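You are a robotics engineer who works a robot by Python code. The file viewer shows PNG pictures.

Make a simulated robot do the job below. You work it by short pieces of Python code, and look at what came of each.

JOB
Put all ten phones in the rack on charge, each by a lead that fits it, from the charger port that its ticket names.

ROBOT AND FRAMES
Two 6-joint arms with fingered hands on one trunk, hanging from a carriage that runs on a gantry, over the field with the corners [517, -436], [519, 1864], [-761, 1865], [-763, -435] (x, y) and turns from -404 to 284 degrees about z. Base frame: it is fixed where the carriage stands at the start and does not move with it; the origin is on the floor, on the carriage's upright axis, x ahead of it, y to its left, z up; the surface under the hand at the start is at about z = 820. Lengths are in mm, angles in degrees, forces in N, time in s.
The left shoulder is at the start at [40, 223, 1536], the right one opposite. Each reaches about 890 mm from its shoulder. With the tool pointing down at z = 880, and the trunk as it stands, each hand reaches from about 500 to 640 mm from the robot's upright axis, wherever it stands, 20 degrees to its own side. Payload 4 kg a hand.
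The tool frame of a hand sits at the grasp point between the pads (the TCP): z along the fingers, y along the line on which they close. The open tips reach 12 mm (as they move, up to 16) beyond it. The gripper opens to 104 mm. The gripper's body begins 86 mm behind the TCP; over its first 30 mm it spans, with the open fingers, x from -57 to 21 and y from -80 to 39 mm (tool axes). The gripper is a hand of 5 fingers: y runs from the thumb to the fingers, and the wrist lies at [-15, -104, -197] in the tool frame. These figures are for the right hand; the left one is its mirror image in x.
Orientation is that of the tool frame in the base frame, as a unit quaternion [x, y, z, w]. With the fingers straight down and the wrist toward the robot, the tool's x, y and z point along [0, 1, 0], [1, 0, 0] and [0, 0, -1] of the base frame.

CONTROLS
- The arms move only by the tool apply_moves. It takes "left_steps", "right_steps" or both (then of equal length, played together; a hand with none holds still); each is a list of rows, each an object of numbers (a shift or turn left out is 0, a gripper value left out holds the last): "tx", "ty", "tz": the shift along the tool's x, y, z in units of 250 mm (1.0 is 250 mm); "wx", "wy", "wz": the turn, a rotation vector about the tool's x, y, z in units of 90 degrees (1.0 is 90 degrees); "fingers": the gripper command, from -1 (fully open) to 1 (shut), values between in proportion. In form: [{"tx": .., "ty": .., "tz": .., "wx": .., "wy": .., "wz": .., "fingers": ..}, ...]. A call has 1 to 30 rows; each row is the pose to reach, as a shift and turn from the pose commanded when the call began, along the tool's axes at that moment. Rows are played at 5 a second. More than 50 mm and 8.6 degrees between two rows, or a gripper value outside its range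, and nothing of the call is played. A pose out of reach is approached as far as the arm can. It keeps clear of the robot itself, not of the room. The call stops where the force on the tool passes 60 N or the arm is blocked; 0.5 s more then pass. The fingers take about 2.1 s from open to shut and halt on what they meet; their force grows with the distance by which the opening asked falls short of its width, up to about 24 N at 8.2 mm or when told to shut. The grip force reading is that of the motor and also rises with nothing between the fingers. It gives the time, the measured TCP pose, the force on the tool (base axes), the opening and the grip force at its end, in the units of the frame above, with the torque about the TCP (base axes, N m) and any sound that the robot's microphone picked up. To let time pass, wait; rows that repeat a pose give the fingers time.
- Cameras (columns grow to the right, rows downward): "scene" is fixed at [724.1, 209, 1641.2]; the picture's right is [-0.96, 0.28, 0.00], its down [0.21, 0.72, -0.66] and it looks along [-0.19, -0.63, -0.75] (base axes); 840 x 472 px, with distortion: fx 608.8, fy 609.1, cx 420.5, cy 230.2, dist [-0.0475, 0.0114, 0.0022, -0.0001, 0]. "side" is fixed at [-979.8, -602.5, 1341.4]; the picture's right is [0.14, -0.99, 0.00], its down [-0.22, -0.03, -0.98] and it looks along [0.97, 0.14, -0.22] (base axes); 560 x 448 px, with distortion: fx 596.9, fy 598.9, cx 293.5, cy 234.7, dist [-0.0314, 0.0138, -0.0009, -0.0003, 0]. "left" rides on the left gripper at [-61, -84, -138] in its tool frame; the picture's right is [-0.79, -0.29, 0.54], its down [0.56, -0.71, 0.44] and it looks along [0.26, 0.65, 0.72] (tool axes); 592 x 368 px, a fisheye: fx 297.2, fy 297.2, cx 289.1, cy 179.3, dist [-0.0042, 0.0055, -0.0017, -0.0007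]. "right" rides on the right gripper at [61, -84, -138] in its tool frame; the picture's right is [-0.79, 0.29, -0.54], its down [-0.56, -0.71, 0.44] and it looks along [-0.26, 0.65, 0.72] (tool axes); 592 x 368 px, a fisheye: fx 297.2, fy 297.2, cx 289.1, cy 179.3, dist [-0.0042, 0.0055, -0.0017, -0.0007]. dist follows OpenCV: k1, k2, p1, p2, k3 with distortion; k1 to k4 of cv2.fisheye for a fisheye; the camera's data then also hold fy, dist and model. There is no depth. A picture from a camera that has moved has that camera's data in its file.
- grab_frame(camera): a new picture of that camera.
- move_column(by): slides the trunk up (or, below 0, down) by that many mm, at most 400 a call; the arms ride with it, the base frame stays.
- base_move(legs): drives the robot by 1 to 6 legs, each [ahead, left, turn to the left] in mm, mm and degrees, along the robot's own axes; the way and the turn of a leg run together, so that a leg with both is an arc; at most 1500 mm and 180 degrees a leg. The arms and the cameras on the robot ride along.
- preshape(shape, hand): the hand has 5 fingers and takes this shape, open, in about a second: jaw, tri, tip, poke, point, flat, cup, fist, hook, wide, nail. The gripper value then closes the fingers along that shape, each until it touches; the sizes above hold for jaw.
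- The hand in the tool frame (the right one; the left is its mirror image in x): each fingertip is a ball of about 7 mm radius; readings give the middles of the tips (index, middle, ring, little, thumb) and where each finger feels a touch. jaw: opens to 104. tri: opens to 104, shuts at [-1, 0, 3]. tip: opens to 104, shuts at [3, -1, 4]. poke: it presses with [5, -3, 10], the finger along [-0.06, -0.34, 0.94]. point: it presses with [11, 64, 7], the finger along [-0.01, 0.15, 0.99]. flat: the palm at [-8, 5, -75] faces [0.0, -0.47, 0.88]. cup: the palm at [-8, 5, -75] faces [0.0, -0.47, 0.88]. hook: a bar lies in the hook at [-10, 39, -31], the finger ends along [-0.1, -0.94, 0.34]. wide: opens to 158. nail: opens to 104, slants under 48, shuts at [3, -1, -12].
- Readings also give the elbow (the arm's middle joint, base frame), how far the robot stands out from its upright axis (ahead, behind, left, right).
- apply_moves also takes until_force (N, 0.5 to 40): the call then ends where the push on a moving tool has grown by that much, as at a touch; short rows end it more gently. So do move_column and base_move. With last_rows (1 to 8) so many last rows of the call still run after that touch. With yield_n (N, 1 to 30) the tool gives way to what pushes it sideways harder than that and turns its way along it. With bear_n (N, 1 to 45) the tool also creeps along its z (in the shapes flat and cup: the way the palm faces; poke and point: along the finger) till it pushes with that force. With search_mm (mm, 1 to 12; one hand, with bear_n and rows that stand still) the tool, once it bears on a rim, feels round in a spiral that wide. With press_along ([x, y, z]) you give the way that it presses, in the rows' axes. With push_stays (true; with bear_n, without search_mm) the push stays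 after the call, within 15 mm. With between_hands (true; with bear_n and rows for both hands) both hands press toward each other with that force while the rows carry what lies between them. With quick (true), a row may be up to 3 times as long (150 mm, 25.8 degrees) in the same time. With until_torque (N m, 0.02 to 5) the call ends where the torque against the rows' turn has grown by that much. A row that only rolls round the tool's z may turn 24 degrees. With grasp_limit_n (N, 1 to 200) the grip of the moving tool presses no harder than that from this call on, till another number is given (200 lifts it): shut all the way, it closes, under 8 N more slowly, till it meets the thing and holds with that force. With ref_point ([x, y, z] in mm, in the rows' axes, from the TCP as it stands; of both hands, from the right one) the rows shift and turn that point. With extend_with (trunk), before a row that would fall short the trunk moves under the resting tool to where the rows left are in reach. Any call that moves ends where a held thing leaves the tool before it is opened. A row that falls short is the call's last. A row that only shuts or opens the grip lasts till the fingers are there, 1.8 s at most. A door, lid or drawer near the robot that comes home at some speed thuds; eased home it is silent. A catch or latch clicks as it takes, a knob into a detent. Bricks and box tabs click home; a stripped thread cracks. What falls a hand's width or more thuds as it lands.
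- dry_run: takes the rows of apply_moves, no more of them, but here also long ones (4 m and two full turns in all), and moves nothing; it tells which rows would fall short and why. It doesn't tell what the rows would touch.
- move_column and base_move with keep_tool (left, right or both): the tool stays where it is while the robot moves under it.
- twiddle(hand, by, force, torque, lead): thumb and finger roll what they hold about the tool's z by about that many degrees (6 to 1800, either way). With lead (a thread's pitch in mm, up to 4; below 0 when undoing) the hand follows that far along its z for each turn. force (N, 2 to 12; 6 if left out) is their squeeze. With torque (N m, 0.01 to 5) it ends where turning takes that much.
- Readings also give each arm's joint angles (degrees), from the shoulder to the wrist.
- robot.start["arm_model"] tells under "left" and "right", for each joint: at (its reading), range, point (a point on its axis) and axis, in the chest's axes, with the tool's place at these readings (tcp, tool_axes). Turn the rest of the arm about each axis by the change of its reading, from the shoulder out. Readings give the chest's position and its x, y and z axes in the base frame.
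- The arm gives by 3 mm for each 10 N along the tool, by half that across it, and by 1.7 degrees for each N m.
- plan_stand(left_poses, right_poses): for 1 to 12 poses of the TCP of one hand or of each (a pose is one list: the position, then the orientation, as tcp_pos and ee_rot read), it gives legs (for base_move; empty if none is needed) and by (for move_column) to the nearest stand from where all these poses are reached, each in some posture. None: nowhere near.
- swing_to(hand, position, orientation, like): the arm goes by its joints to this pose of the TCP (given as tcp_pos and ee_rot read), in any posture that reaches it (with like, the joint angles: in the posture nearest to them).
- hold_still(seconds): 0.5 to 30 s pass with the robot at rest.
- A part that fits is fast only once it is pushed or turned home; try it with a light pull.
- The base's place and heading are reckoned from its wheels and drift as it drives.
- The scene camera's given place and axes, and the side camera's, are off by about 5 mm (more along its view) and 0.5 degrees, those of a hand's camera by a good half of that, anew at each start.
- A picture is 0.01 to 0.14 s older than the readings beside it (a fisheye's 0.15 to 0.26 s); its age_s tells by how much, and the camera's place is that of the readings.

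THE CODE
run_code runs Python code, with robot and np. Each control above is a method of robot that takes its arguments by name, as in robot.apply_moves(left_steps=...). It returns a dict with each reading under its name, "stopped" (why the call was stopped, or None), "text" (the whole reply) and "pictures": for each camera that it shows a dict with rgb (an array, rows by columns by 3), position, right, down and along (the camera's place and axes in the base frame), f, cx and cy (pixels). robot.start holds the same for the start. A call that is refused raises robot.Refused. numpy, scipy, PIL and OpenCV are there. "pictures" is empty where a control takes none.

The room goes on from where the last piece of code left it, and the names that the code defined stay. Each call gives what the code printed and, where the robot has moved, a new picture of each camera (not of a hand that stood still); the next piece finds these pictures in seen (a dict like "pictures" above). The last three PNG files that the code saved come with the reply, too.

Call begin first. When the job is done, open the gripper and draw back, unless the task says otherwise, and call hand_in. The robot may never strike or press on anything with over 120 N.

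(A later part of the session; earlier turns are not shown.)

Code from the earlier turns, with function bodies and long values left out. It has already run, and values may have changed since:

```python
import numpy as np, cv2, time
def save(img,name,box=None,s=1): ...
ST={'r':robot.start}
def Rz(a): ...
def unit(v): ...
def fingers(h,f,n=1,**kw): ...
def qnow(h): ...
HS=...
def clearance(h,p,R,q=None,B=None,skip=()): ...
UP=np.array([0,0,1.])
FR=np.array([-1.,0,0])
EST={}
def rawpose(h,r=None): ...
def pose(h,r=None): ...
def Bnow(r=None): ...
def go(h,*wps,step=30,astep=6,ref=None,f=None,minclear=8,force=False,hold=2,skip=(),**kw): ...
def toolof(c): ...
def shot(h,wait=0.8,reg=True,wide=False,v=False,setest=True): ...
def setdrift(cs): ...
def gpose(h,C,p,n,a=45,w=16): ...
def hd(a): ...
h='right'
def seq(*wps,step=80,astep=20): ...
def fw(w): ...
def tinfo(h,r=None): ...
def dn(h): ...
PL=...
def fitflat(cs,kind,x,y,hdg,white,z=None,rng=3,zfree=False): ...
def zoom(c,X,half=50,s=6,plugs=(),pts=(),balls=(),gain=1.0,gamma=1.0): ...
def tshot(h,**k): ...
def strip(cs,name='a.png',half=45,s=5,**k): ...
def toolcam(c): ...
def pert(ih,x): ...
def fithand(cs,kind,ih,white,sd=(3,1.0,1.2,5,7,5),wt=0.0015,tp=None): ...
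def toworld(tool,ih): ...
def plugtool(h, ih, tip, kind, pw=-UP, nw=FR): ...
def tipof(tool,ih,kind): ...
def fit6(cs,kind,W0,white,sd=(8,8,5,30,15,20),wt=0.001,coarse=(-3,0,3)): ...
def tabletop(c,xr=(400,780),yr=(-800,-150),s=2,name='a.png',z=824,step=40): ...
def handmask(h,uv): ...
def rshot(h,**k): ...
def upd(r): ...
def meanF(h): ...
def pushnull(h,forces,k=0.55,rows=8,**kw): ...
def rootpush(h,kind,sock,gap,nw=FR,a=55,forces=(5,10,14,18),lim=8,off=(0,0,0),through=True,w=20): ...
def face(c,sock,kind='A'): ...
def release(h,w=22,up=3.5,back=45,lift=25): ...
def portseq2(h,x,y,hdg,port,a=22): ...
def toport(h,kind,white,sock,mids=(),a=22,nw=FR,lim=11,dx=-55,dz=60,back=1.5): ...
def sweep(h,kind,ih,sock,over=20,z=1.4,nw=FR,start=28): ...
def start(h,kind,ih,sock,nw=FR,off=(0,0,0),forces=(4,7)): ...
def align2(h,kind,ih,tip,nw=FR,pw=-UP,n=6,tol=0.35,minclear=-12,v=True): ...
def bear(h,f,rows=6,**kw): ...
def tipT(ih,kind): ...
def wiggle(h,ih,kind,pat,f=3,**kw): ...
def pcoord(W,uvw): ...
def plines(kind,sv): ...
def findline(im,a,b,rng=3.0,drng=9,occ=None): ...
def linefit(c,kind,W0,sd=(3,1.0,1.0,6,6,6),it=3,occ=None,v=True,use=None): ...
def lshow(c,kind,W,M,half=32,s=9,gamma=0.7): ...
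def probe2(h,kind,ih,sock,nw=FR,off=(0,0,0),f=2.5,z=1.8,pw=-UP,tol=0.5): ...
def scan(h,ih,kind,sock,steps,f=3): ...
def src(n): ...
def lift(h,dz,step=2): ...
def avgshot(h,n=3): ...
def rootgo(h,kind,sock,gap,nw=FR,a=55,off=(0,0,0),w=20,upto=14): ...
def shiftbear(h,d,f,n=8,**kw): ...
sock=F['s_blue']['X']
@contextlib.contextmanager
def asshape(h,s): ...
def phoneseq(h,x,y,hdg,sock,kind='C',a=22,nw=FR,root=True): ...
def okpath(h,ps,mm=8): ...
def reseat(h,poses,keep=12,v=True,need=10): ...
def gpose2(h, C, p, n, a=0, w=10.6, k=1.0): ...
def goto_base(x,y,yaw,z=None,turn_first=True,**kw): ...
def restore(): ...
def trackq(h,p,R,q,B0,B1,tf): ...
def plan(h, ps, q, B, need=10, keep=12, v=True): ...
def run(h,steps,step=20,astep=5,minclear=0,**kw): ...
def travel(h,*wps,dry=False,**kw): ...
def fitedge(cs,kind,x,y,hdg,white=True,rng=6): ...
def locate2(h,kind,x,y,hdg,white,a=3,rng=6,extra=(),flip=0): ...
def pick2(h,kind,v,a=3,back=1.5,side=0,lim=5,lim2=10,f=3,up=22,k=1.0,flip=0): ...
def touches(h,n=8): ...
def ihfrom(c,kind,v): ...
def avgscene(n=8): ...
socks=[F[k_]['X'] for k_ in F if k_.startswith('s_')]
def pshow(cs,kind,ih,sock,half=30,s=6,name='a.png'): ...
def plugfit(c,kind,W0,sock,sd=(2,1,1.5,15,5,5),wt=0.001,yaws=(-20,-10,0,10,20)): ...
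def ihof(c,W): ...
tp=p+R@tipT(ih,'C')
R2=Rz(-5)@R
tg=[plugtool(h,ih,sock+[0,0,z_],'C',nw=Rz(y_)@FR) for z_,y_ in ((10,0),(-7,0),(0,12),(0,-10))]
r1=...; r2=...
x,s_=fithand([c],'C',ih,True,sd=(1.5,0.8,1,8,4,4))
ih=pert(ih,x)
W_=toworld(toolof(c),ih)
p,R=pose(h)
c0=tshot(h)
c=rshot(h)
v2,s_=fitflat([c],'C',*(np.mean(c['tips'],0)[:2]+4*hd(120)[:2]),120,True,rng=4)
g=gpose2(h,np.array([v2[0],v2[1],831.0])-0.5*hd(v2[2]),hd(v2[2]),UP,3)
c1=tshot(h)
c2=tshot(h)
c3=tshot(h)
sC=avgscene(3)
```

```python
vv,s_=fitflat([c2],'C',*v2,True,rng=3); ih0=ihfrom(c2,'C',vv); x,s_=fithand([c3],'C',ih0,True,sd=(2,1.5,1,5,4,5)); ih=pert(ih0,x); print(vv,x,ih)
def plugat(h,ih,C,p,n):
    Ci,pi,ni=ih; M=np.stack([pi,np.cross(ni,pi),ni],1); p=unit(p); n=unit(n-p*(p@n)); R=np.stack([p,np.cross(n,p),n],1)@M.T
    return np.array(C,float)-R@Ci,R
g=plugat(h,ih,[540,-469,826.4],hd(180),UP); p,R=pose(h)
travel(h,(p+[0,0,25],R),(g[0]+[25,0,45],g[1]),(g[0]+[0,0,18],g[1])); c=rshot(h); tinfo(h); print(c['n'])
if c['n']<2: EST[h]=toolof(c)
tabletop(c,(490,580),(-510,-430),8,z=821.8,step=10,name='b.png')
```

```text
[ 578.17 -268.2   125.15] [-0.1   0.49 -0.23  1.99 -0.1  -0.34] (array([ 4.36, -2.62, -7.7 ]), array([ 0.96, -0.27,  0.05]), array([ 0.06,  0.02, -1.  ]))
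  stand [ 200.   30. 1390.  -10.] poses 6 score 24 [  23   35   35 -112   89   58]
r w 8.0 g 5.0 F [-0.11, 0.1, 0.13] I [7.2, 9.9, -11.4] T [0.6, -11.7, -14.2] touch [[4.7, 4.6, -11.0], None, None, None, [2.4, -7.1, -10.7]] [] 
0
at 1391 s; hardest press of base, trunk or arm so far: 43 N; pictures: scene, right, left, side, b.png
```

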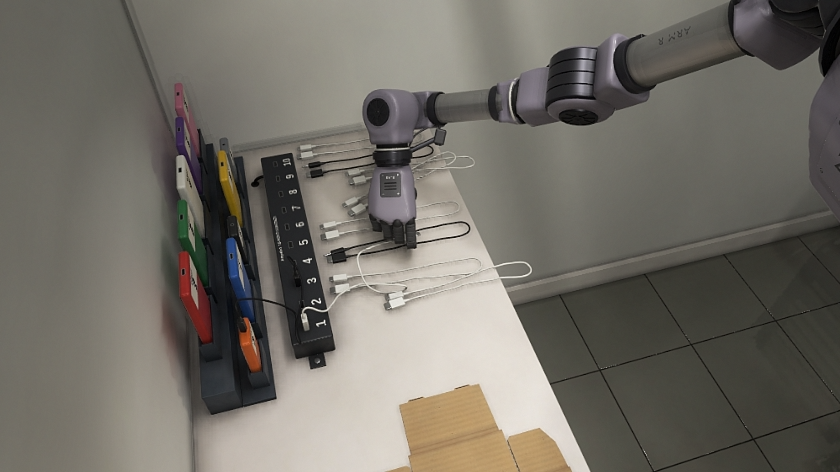

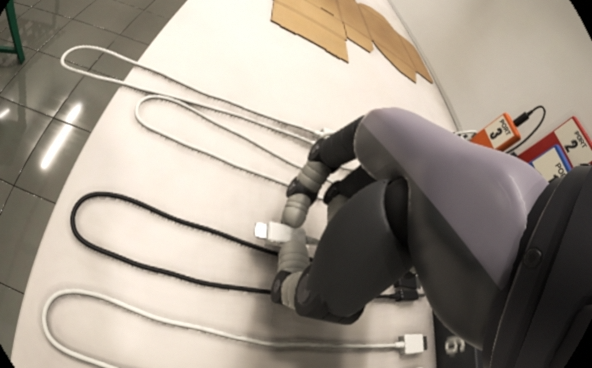

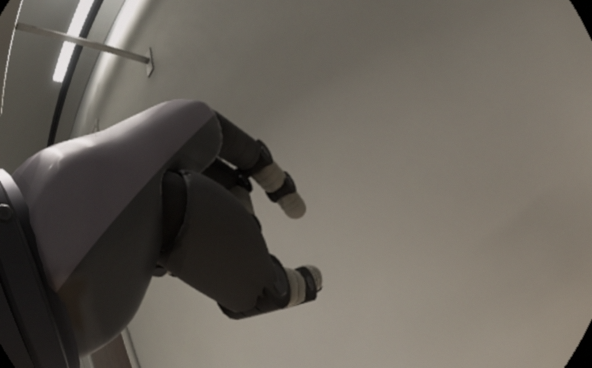

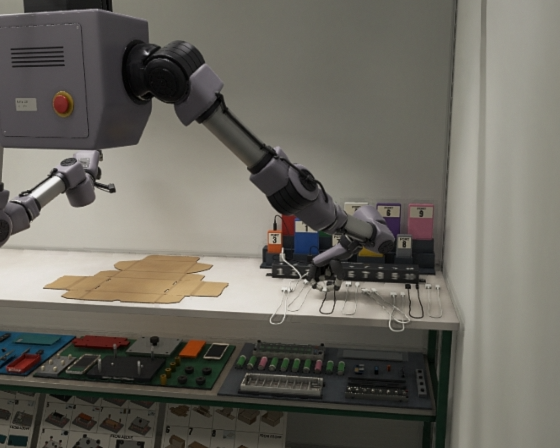

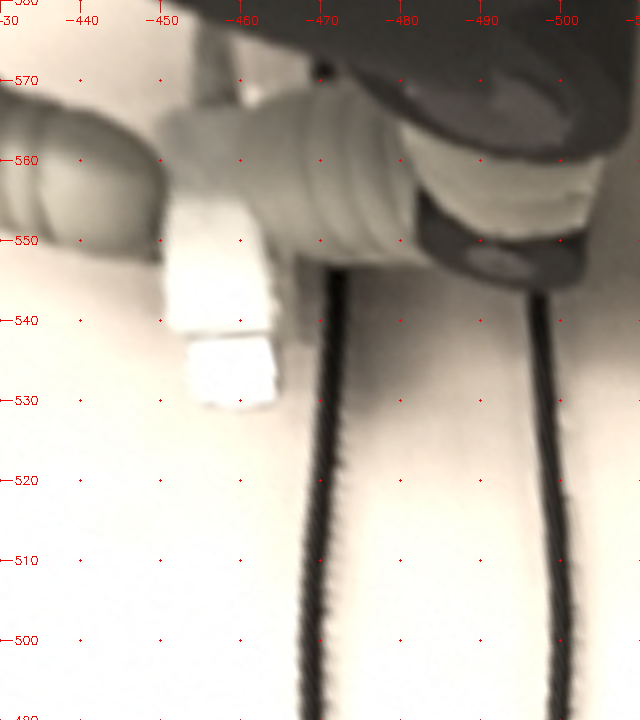

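```python
g=plugat(h,ih,[538,-471.5,826],hd(177),UP); go(h,(g[0]+[0,0,10],g[1]),(g[0]+[0,0,3],g[1]),step=3,minclear=-6); c0=tshot(h); cs=[c0]
for f_ in (2.5,5,7.5):
    bear(h,f_,8); c=tshot(h); cs.append(c); print('  z',rawpose(h)[0][2],touches(h,3).round(1).tolist())
strip(cs,half=36,s=4)
```

```text
r w 8.0 g 5.4 F [0.11, 0.11, -0.2] I [7.2, 9.9, -11.4] T [0.6, -11.7, -14.2] touch [[5.5, 4.6, -10.6], None, None, None, [1.9, -7.0, -11.2]] [] 
r w 8.0 g 5.2 F [-0.03, -0.25, 0.7] I [6.9, 8.7, -11.7] T [1.4, -12.5, -12.9] touch [[4.7, 5.3, -10.7], None, None, None, [2.7, -6.9, -10.4]] [] 
  z 816.9 [[5.0, 5.0, -10.1], [2.5, -6.9, -11.4]]
r w 9.1 g 5.0 F [-2.19, 1.32, 5.13] I [7.2, 9.0, -12.5] T [1.4, -12.5, -12.9] touch [[5.0, 4.4, -11.2], None, None, None, [1.8, -6.7, -12.7]] [] 
  z 814.9 [[5.3, 4.1, -10.9], [2.2, -7.0, -12.0]]
r w 9.5 g 5.1 F [-1.27, 1.85, 6.99] I [7.2, 9.0, -12.5] T [1.4, -12.5, -12.9] touch [[4.6, 3.4, -11.8], None, None, None, [1.1, -8.0, -12.0]] [] 
  z 814.6 [[4.8, 4.2, -11.8], [2.7, -7.9, -11.8]]
at 1406 s; hardest press of base, trunk or arm so far: 43 N; pictures: scene, right, side, a.png
```

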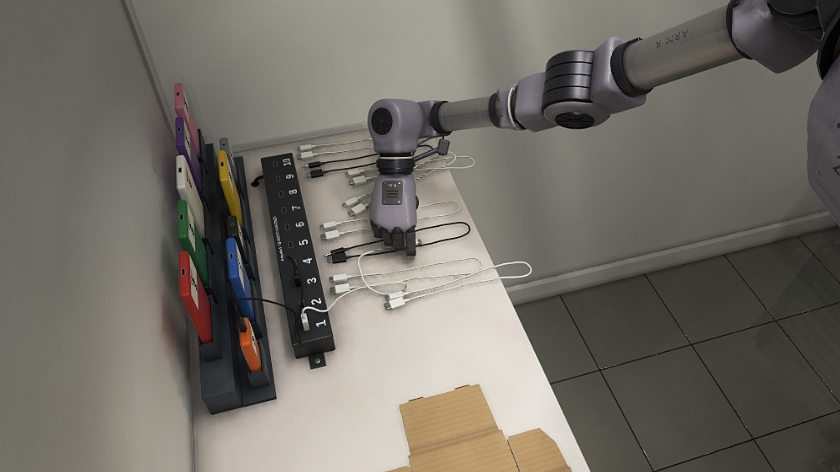

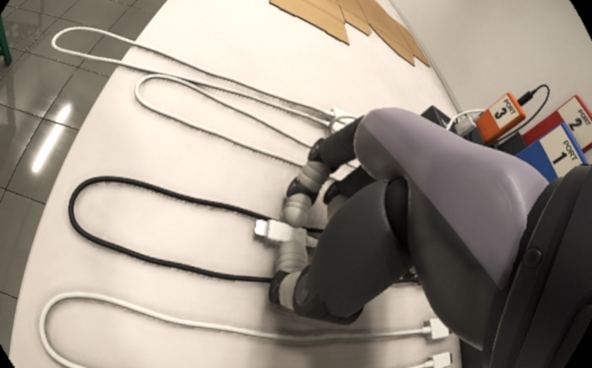

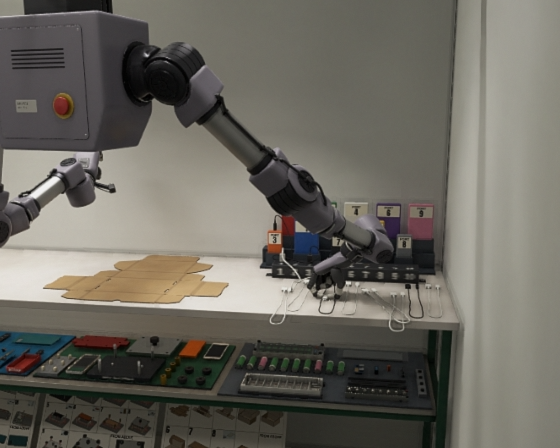

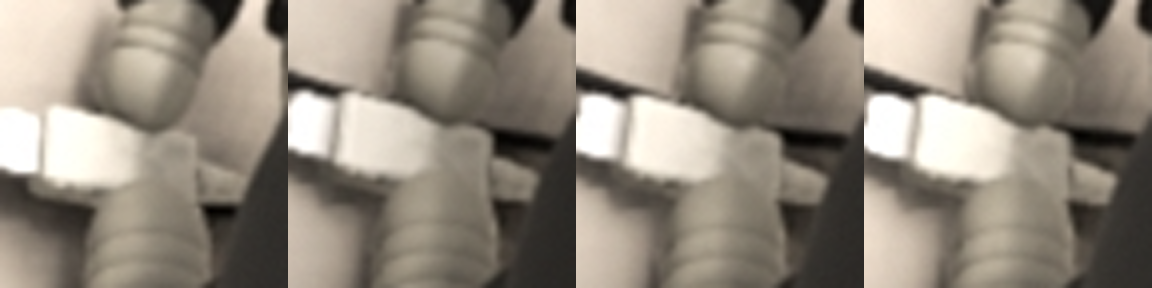

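```python
cs=[]
for f_ in (11,16):
    bear(h,f_,8); c=tshot(h); cs.append(c); print('  z',rawpose(h)[0][2],touches(h,3).round(1).tolist())
upd(robot.apply_moves(right_steps=[{'fingers':1.0}]*8,bear_n=16,press_along=dn(h),grasp_limit_n=11)); EST[h]=None; c=tshot(h); cs.append(c)
bear(h,2,6); lift(h,20,4); c=tshot(h); cs.append(c); print(touches(h,6).round(1).tolist()); tinfo(h)
strip(cs,half=36,s=4)
```

```text
r w 10.3 g 5.4 F [-3.08, 2.75, 11.14] I [7.2, 9.0, -12.5] T [0.6, -13.2, -14.7] touch [[5.9, 4.7, -12.6], None, None, None, [1.8, -9.4, -11.2]] [] 
  z 813.3 [[6.4, 4.0, -12.2], [2.3, -9.1, -11.0]]
r w 11.0 g 5.2 F [-4.91, 2.57, 16.17] I [6.7, 8.8, -13.8] T [0.6, -13.2, -14.7] touch [[5.9, 4.0, -12.7], None, None, None, [1.7, -9.6, -9.7]] [] 
  z 812.9 [[5.8, 4.3, -13.4], [2.3, -10.1, -9.6]]
r w 11.1 g 10.8 F [-4.9, 2.94, 15.84] I [6.7, 8.8, -13.8] T [-0.4, -11.8, -15.0] touch [[4.6, 5.1, -13.2], None, None, None, [2.0, -9.3, -10.1]] [] 
r w 7.6 g 10.8 F [-0.16, -0.04, -0.01] I [7.2, 7.4, -12.8] T [-0.8, -11.6, -13.9] touch [[5.3, 3.7, -10.2], None, None, None, [0.9, -6.9, -11.0]] [] 
[[4.9, 4.2, -10.8], [0.9, -6.9, -11.0]]
r w 7.6 g 11.1 F [0.29, 0.27, 0.07] I [7.2, 7.4, -12.8] T [-0.8, -11.6, -13.9] touch [[4.6, 4.1, -10.8], None, None, None, [0.7, -6.8, -11.4]] []
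at 1423 s; hardest press of base, trunk or arm so far: 43 N; pictures: scene, right, side, a.png
```

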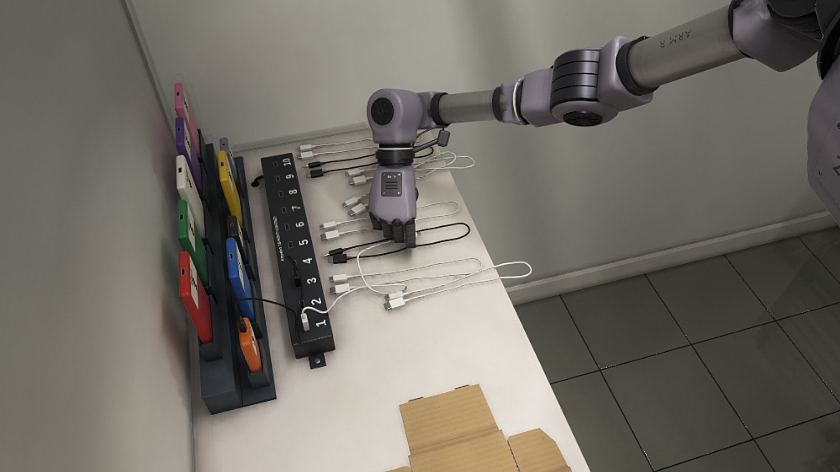

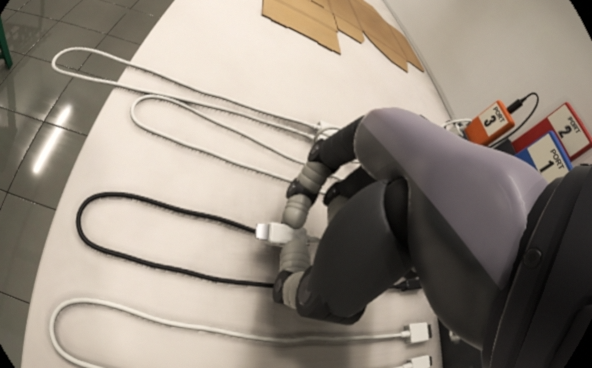

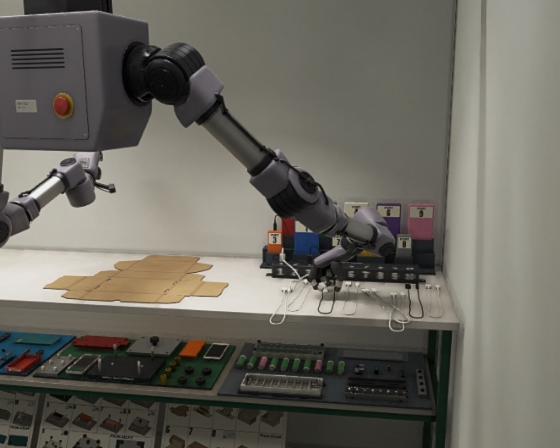

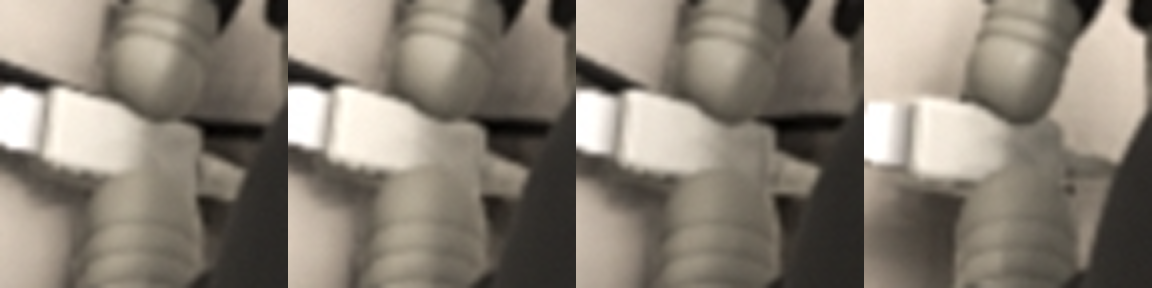

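```python
fingers(h,1.0,3,grasp_limit_n=6); c=tshot(h); x,s_=fithand([c],'C',ih,True,sd=(2,1.0,1,5,4,6)); ih=pert(ih,x); print(x,ih)
print(HS)
def edgepose(h,ih,y,hdg,tilt=40,d=0,kind='C',lat=0):
    n=np.array([-np.sin(np.radians(tilt)),0,np.cos(np.radians(tilt))]); E=np.array([704.4,y,861.6])
    return plugat(h,ih,E+n*(PL[kind]['T']/2+d)+lat*np.cross([0,1.,0],n),hd(hdg),n),n
for hg in (90,270):
    g,n_=edgepose(h,ih,-595,hg); print(hg,clearance(h,*g),clearance(h,*g,skip=('charger',)))
    p,R=pose(h)
    try: plan(h,seq((p,R),(p+[0,0,40],R),(g[0]+n_*50+[0,0,20],g[1]),g,(g[0]+n_*50+[0,0,20],g[1]),plugtool(h,ih,sock+[-60,0,10],'C'),plugtool(h,ih,sock+[0,0,-7],'C'),step=60,astep=15),qnow(h),Bnow())
    except RuntimeError as e: print(e)
sC=avgscene(3); tabletop(sC,(400,780),(-720,-260),2.2,name='b.png',z=822)
```

```text
r w 5.9 g 6.3 F [0.3, -0.08, -0.04] I [6.6, 8.5, -13.3] T [0.0, -12.2, -13.1] touch [[4.1, 4.3, -9.5], None, None, None, [2.9, -8.5, -5.7]] [] 
[ 0.91  0.79 -0.16  0.7   5.86 -5.52] (array([ 5.02, -3.62, -7.52]), array([ 0.97, -0.18,  0.15]), array([ 0.16,  0.01, -0.99]))
[[ -18.    5.  -95.   36.]
 [ -18.  -35. -115.   38.]
 [ -15.  -70. -150.   42.]
 [ -15. -104. -197.   60.]
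 [  66.  -92. -148.   26.]
 [  10.   35.  -65.   12.]
 [   9.   42.  -42.   11.]
 [   8.   30.  -24.    9.]
 [   0.  -48.  -72.   17.]
 [   0.  -48.  -38.   12.]
 [   0.  -32.  -22.    9.]
 [ -10.   35.  -55.   11.]
 [ -30.   33.  -58.   11.]
 [ -48.   28.  -62.   11.]
 [ -10.   15.  -36.   10.]
 [ -28.   12.  -43.   10.]
 [ -45.    8.  -50.   10.]]
90 (22.4, 'charger', 14) (24.5, 'table', 9)
  stand [ 200.  -70. 1390.  -10.] poses 20 score 28 [ 25  11  45 -68  58  -9]
270 (22.2, 'charger', 10) (26.7, 'table', 7)
  stand [ 200.   30. 1390.   10.] poses 21 score 32 [  4  38  52 -30  57 -17]
at 1425 s; hardest press of base, trunk or arm so far: 43 N; pictures: scene, side, b.png
```

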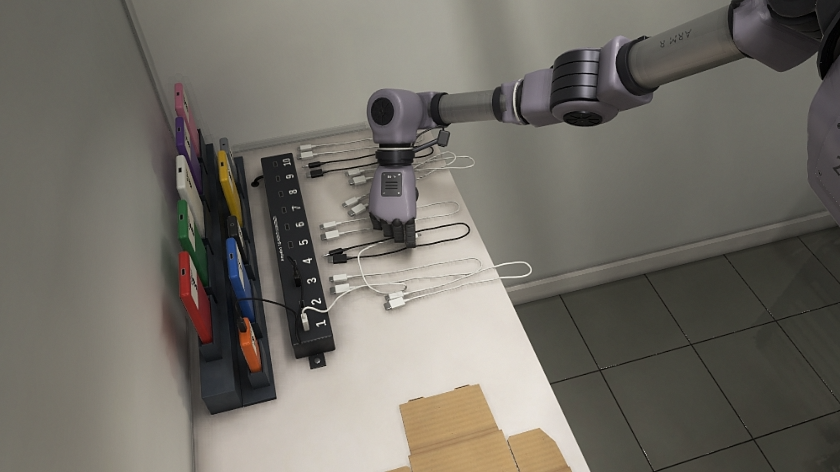

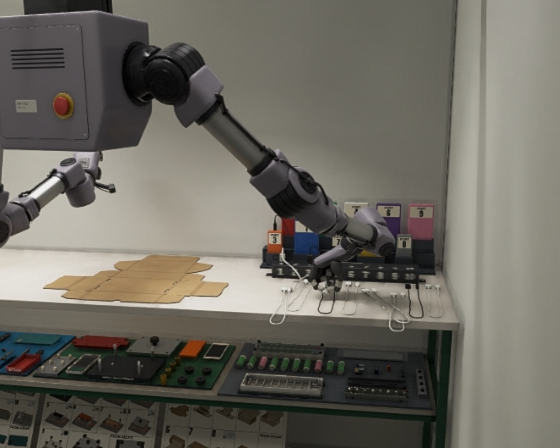

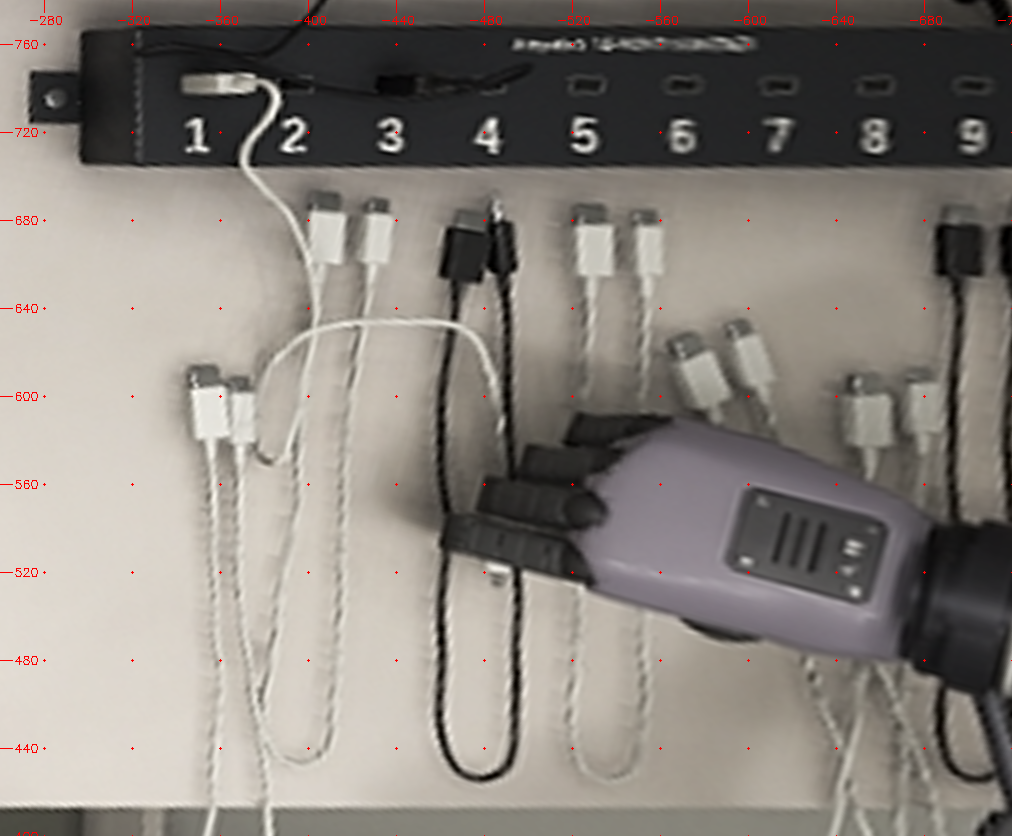

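```python
def regrip(h,kind,x,y,hdg,a=3,back=1.0,lim=5):
    W=PL[kind]['W']; g=gpose2(h,[x,y,828],hd(hdg),UP,a,W)
    travel(h,(g[0]+[0,0,16],g[1]),step=10); go(h,(g[0]+[0,0,7],g[1]),step=4,minclear=-6); bear(h,2.5,10)
    upd(robot.apply_moves(**{h+'_steps':[{'fingers':fw(W+5)}]*3})); EST[h]=None; c=rshot(h); EST[h]=toolof(c)
    v,s_=fitflat([c],kind,*(np.mean(c['tips'],0)[:2]+2*hd(hdg)[:2]),hdg,kind!='O',rng=4.5); print(' lies',v,round(s_,2),c['n'])
    g=gpose2(h,np.array([v[0],v[1],831.5])-back*hd(v[2]),hd(v[2]),UP,a,W); go(h,g,step=2,astep=2,minclear=-6); bear(h,3,10); c1=tshot(h)
    upd(robot.apply_moves(**{h+'_steps':[{'fingers':1.0}]*5},bear_n=3,press_along=dn(h),grasp_limit_n=lim)); EST[h]=None; c2=tshot(h)
    vv,s_=fitflat([c2],kind,*v,kind!='O',rng=3); ih0=ihfrom(c2,kind,vv)
    lift(h,25,5); c3=tshot(h); x_,s_=fithand([c3],kind,ih0,True,sd=(2,1.5,1,5,4,5)); print(' in hand',x_,round(s_,2))
    return pert(ih0,x_),[c,c2,c3]
ih,cs=regrip(h,'C',530,-438,178,back=0); print(ih); strip(cs,half=36,s=5)
```

```text
stand None poses 1 score 29 [  14   35   49 -110   86   67]
 lies [ 525.12 -438.42  171.59] 0.06 0
r w 15.2 g 0.0 F [-0.06, 0.29, 3.62] I [6.5, 14.2, -11.6] T [-0.4, -14.9, -13.8] touch [[6.1, 14.4, -5.2], None, None, None, [5.4, -10.6, -5.3]] [] 
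r w 0.0 g 5.0 F [-0.25, -1.0, 3.41] I [5.9, 2.0, -12.3] T [0.2, -4.9, -13.7] touch None [] 
r w 0.0 g 4.8 F [-0.11, 0.06, -0.19] I [5.9, 2.0, -12.3] T [0.2, -4.9, -13.7] touch None [] 
 in hand [ 3.36 -1.39 -0.12 -0.53  3.41  7.33] 0.1
(array([10.95,  1.26, -8.29]), array([ 0.88, -0.46,  0.11]), array([ 0.1 , -0.05, -0.99]))
at 1444 s; hardest press of base, trunk or arm so far: 43 N; pictures: scene, right, side, a.png
```

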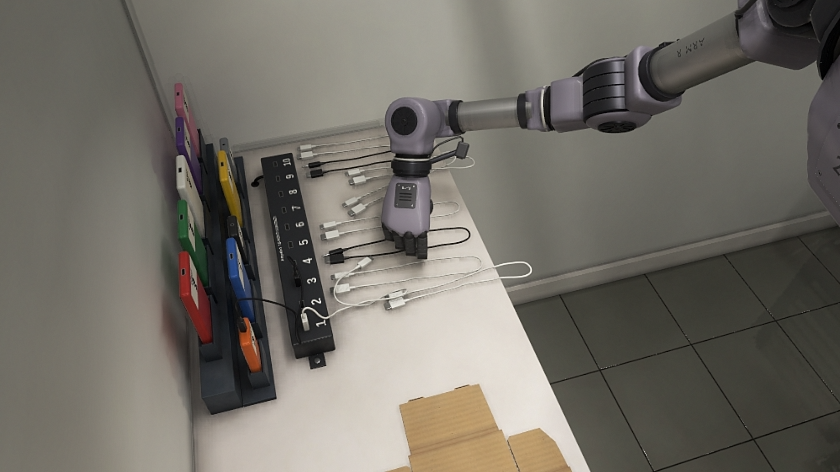

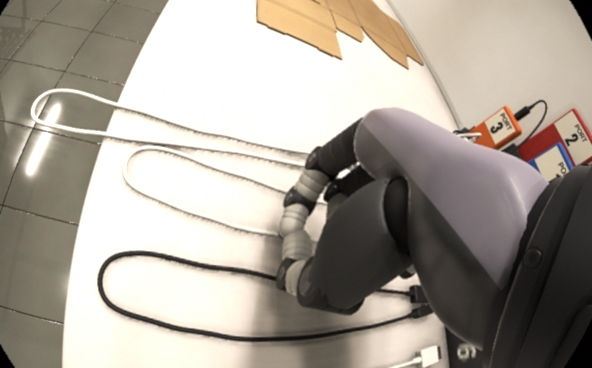

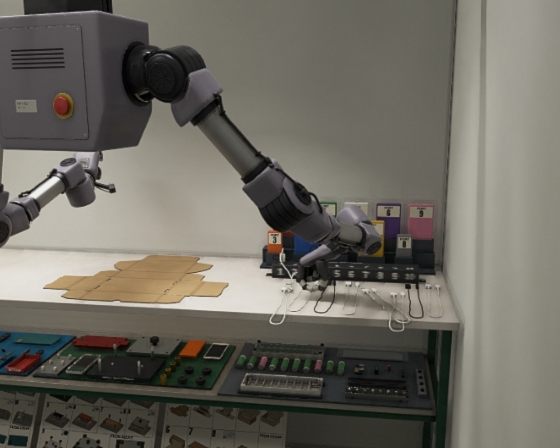

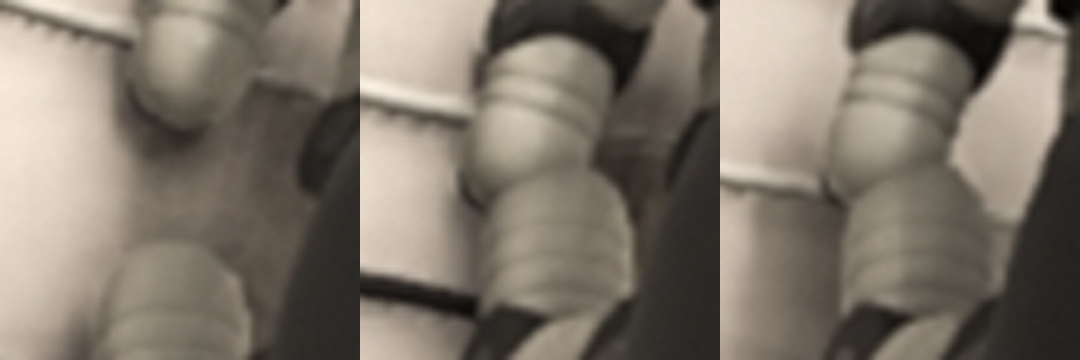

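```python
fingers(h,fw(19),2); p,R=pose(h); travel(h,(p+[0,-10,50],R),(p+[0,-60,70],R)); sC=avgscene(4); c=rshot(h)
tabletop(sC,(520,760),(-520,-300),4,name='a.png',z=823,step=20)
v,s_=fitflat([sC],'C',627,-450,-135,True,rng=9); print(v,s_)
```

```text
  stand None poses 2 score 26 [  14   45   54 -101   89   75]
[ 624.75 -451.56 -146.86] 0.4309758539830616
at 1450 s; hardest press of base, trunk or arm so far: 43 N; pictures: scene, right, side, a.png
```

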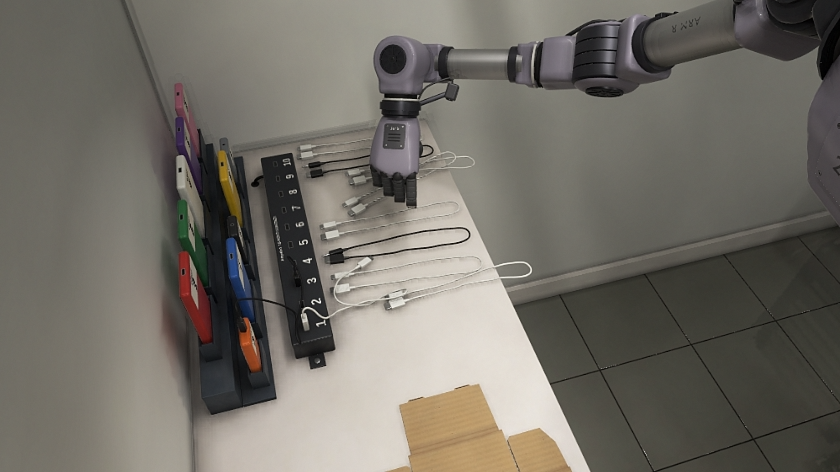

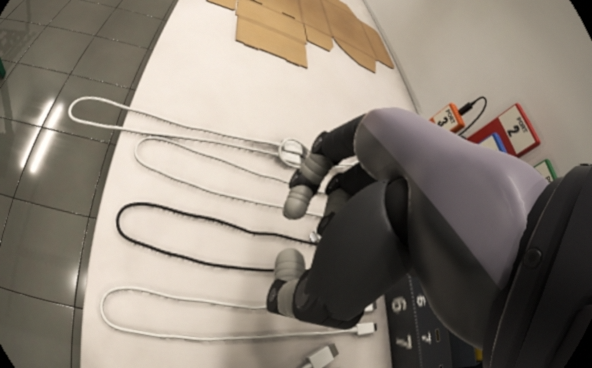

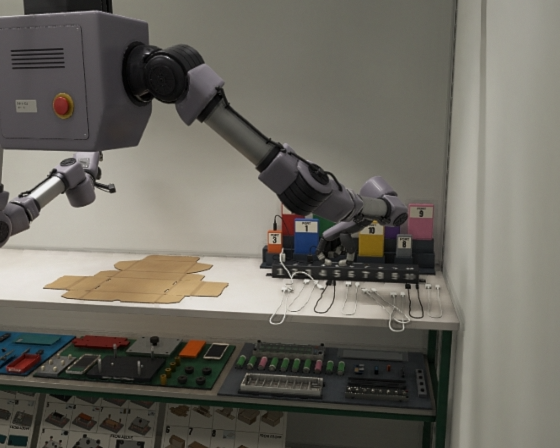

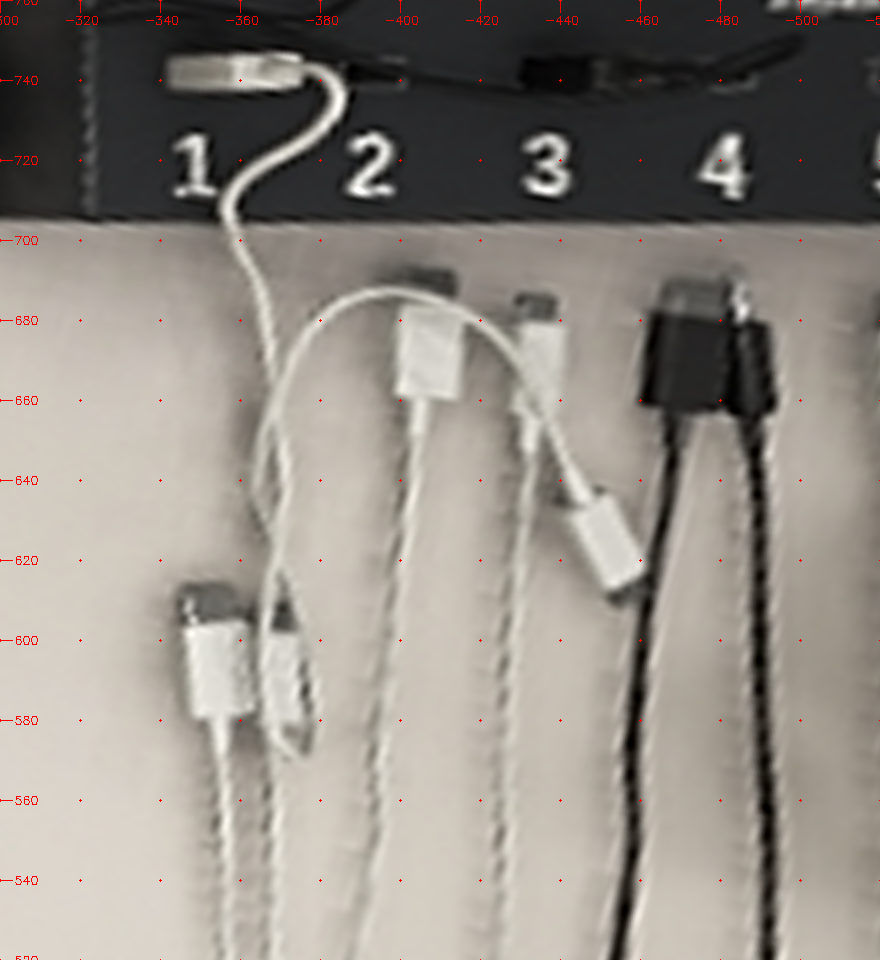

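```python
g=gpose2(h,[v[0],v[1],828],hd(v[2]),UP,3); ge,n_=edgepose(h,ih0,-595,270)
travel(h,(g[0]+[10,8,70],g[1]),(g[0]+[0,0,45]-22*hd(v[2]),g[1])); c=rshot(h,wide=True,v=True)
if c['n']<2: EST[h]=toolof(c)
W_=fit6([c,sC],'C',(np.array([v[0],v[1],823]),hd(v[2]),UP),True,sd=(4,4,3,10,8,8),coarse=(-2,0,2)); v2,s_=fitflat([c],'C',*v,True,rng=4.5); print(v2,s_)
save(np.hstack([zoom(c,W_[0],45,6,[('C',*W_)]),zoom(c,W_[0],45,6,[('C',np.array([v2[0],v2[1],822.9]),hd(v2[2]),UP)])]),'b.png')
```

```text
stand [ 200. -120. 1490.   10.] poses 4 score 26 [  21   29   30 -121   85   44]
fit C C [ 625.49 -449.6   824.97] hdg -144.2 pitch 5.3 roll -18.4 score 0.427
[ 625.71 -448.51 -146.57] 0.4075778071617309
at 1463 s; hardest press of base, trunk or arm so far: 43 N; pictures: scene, right, left, side, b.png
```

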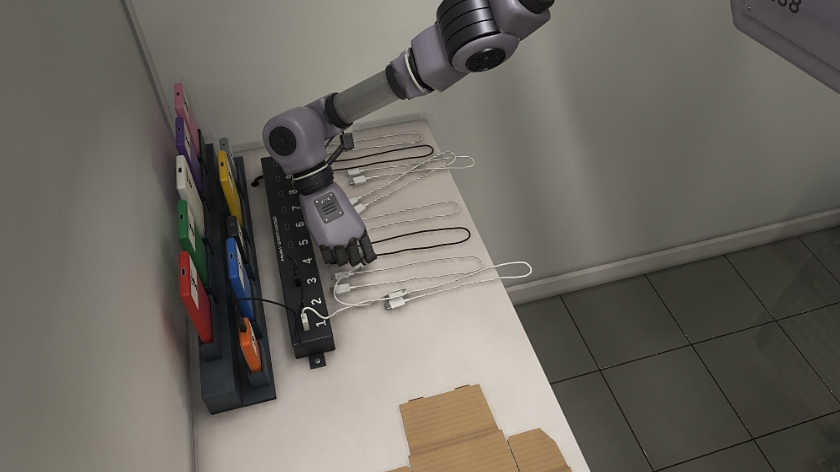

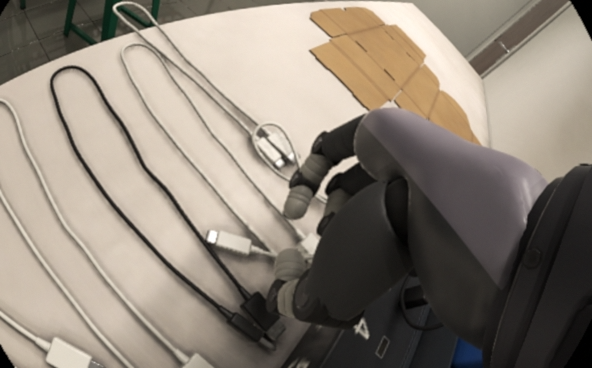

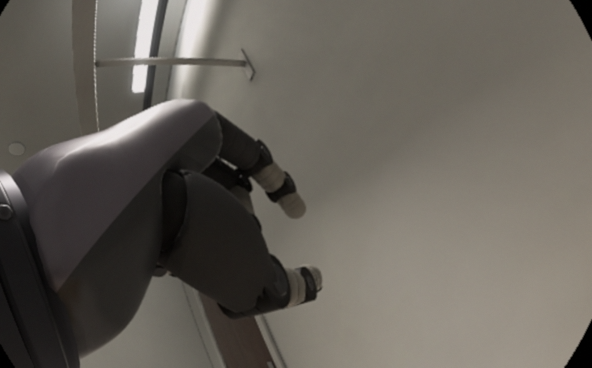

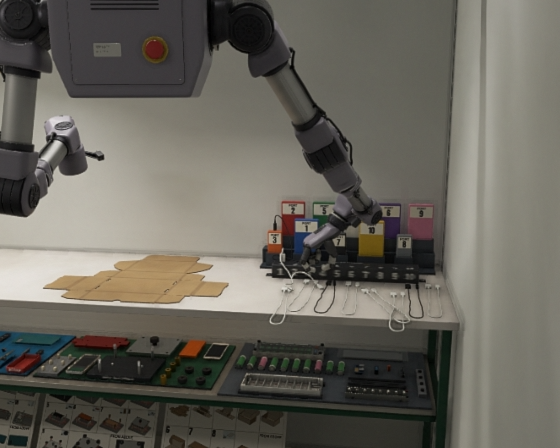

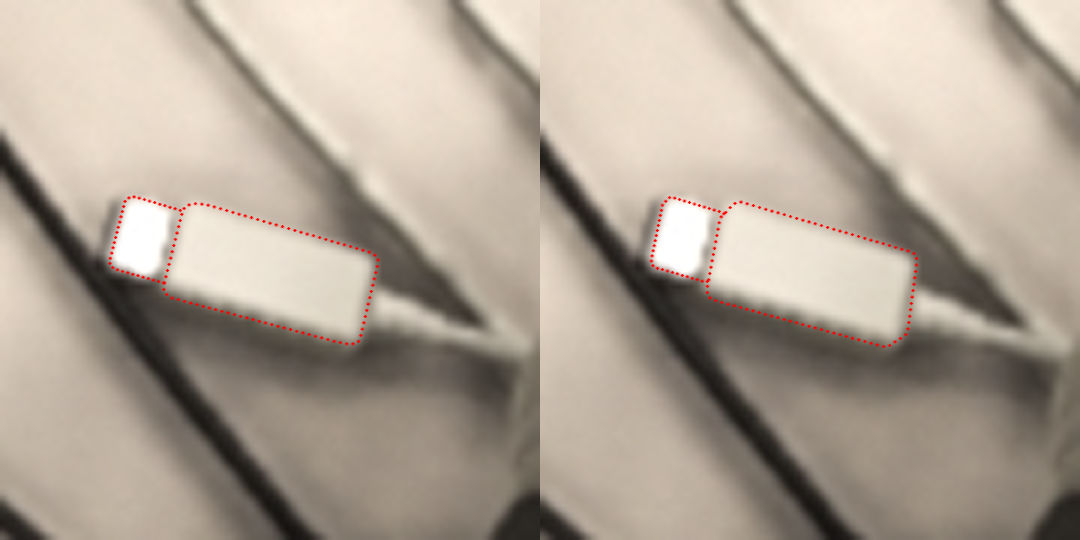

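```python
def pick2(h,kind,v,a=3,back=1.5,side=0,lim=5,lim2=None,f=3,up=22,k=1.0,flip=0):
    p_=hd(v[2]); W=PL[kind]['W']; g=gpose2(h,np.array([v[0],v[1],828.0])-back*p_+side*np.cross(UP,p_),hd(v[2]+flip),UP,a,W,k)
    go(h,(g[0]+[0,0,22],g[1]),minclear=-2); go(h,(g[0]+[0,0,10],g[1]),minclear=-2); c=shot(h)
    go(h,(g[0]+[0,0,5],g[1]),step=3,minclear=-5); bear(h,f,10); c1=tshot(h); print(' tips',c1['tips'],c1['n'])
    if np.mean(c1['tips'],0)[2]>831: print('NOT DOWN'); return None,[c1]
    upd(robot.apply_moves(**{h+'_steps':[{'fingers':1.0}]*5},bear_n=f,press_along=dn(h),grasp_limit_n=lim)); EST[h]=None
    if lim2: upd(robot.apply_moves(**{h+'_steps':[{'fingers':1.0}]*6},bear_n=f,press_along=dn(h),grasp_limit_n=lim2)); EST[h]=None
    c2=tshot(h)
    if ST['r'][h+'_grip_width']<2: print('NOTHING HELD'); return None,[c1,c2]
    vv,s_=fitflat([c2],kind,*v,None,rng=3); ih0=ihfrom(c2,kind,vv)
    lift(h,up,5); c3=tshot(h); x_,s_=fithand([c3],kind,ih0,True,sd=(2,1.5,1,5,4,5)); print(' in hand',x_,round(s_,2)); ih=pert(ih0,x_); print(' ',ih)
    return ih,[c1,c2,c3]
fingers(h,fw(17),2)
ih,cs=pick2(h,'C',v2,back=0.5,side=0.5); strip(cs,half=36,s=5)
```

```text
r w 17.9 g 0.1 F [0.17, 0.24, 0.37] I [6.4, 15.2, -11.3] T [0.6, -16.3, -13.0] touch None [] 
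 tips [array([ 617.3 , -432.21,  828.65]), array([ 633.  , -460.11,  830.6 ])] 0
r w 7.1 g 4.7 F [0.04, -0.28, 0.26] I [6.8, 8.6, -11.9] T [0.9, -14.0, -12.5] touch [[5.2, 3.0, -12.8], None, None, None, [3.2, -7.9, -11.5]] [] 
r w 7.1 g 5.1 F [-0.09, 0.13, -0.16] I [6.8, 8.6, -11.9] T [0.9, -14.0, -12.5] touch [[4.9, 3.0, -13.2], None, None, None, [2.3, -8.4, -12.9]] [] 
 in hand [-0.36 -2.05  0.25  1.67  5.69  6.22] 0.26
  (array([ 2.82,  4.62, -6.37]), array([ 0.9 , -0.41,  0.15]), array([ 0.15, -0.03, -0.99]))
at 1477 s; hardest press of base, trunk or arm so far: 43 N; pictures: scene, right, side, a.png
```

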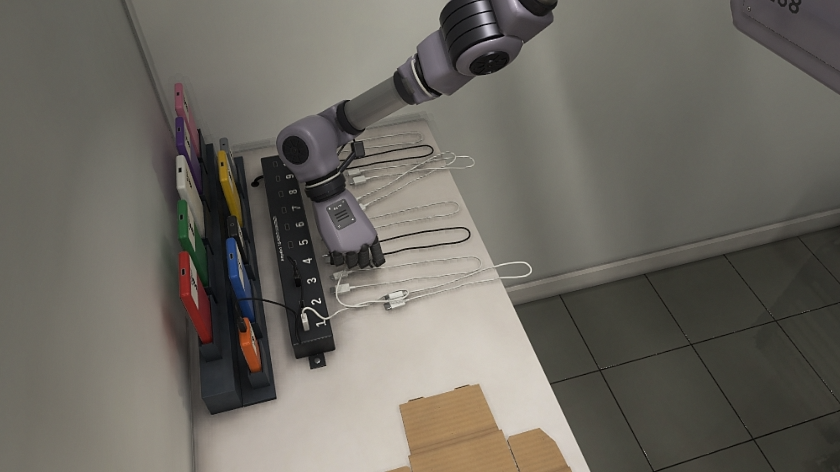

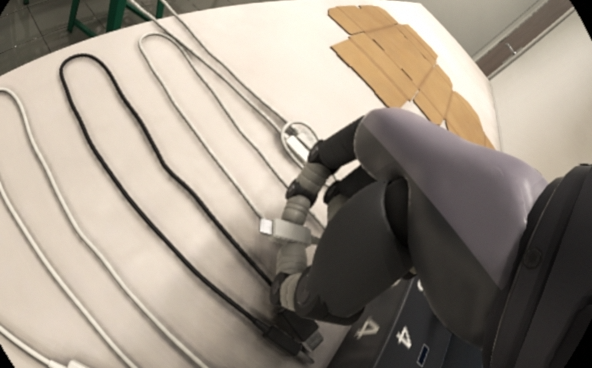

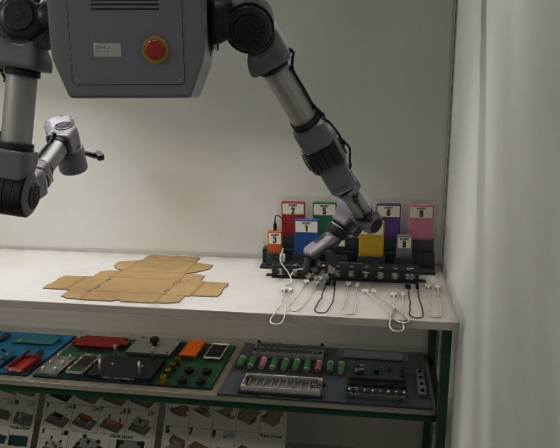

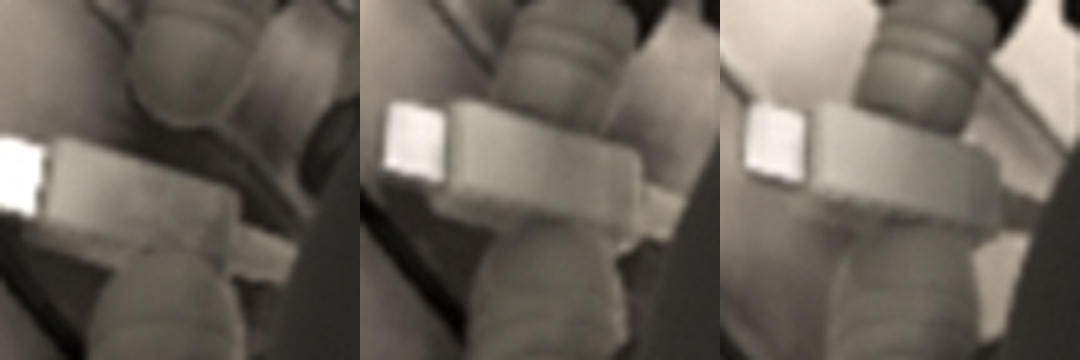

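```python
upd(robot.apply_moves(right_steps=[{'fingers':1.0}]*8,grasp_limit_n=11)); tinfo(h); Tm=touches(h,8); print(Tm,Tm.mean(0),np.linalg.norm(Tm[0]-Tm[1])); c=avgshot(h,4); tinfo(h)
def ihtouch(h,Tm,a=3,back=1.0,dz=0):
    sx=1 if h=='right' else -1; d=unit(Tm[0]-Tm[1]); p=unit([sx*abs(d[1]),-abs(d[0])*np.sign(d[0]*sx),np.tan(np.radians(a))]); 
    y=unit([d[0],d[1],0]); n=np.cross(y,p)*sx; n=unit(n*-np.sign(n[2])); return Tm.mean(0)+back*p-dz*n,p,n
def fitdeep(cs,kind,ih0,sd=(3,0.4,2.5,6,5,5)):
    best=None
    for dz in (-2,0,2):
        i0=pert(ih0,np.array([0,0,dz,0,0,0.])); x,s_=fithand(cs,kind,i0,True,sd=sd)
        if best is None or s_>best[0]: best=(s_,pert(i0,x),x+[0,0,dz,0,0,0])
    print(' fit',best[2],round(best[0],3)); return best[1]
ih0=ihtouch(h,Tm); print(ih0); ih=fitdeep([c],'C',ih0); print(ih); ct=toolcam(c)
save(np.hstack([zoom(ct,ih[0]+4*ih[1],28,8,pl) for pl in ([('C',*ih)],[])]),'a.png')
```

```text
r w 6.1 g 10.7 F [-0.11, 0.02, -0.01] I [7.7, 6.9, -11.9] T [-1.3, -13.7, -13.8] touch [[4.7, 2.9, -13.3], None, None, None, [1.0, -8.4, -13.2]] [] 
[[  4.97   3.   -13.06]
 [  1.11  -7.92 -12.46]] [  3.04  -2.46 -12.76] 11.603212109153226
r w 5.3 g 11.4 F [0.29, 0.14, -0.19] I [7.7, 6.9, -11.9] T [-0.2, -13.1, -13.1] touch [[4.9, 3.0, -13.0], None, None, None, [1.0, -8.4, -12.7]] [] 
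(array([  3.99,  -2.8 , -12.71]), array([ 0.94, -0.33,  0.05]), array([ 0.05, -0.02, -1.  ]))
 fit [ 0.11 -0.25  0.18  8.38  1.06 -2.15] 0.267
(array([  4.18,  -2.6 , -12.88]), array([ 0.95, -0.3 ,  0.07]), array([ 0.11,  0.12, -0.99]))
at 1484 s; hardest press of base, trunk or arm so far: 43 N; pictures: scene, side, a.png
```

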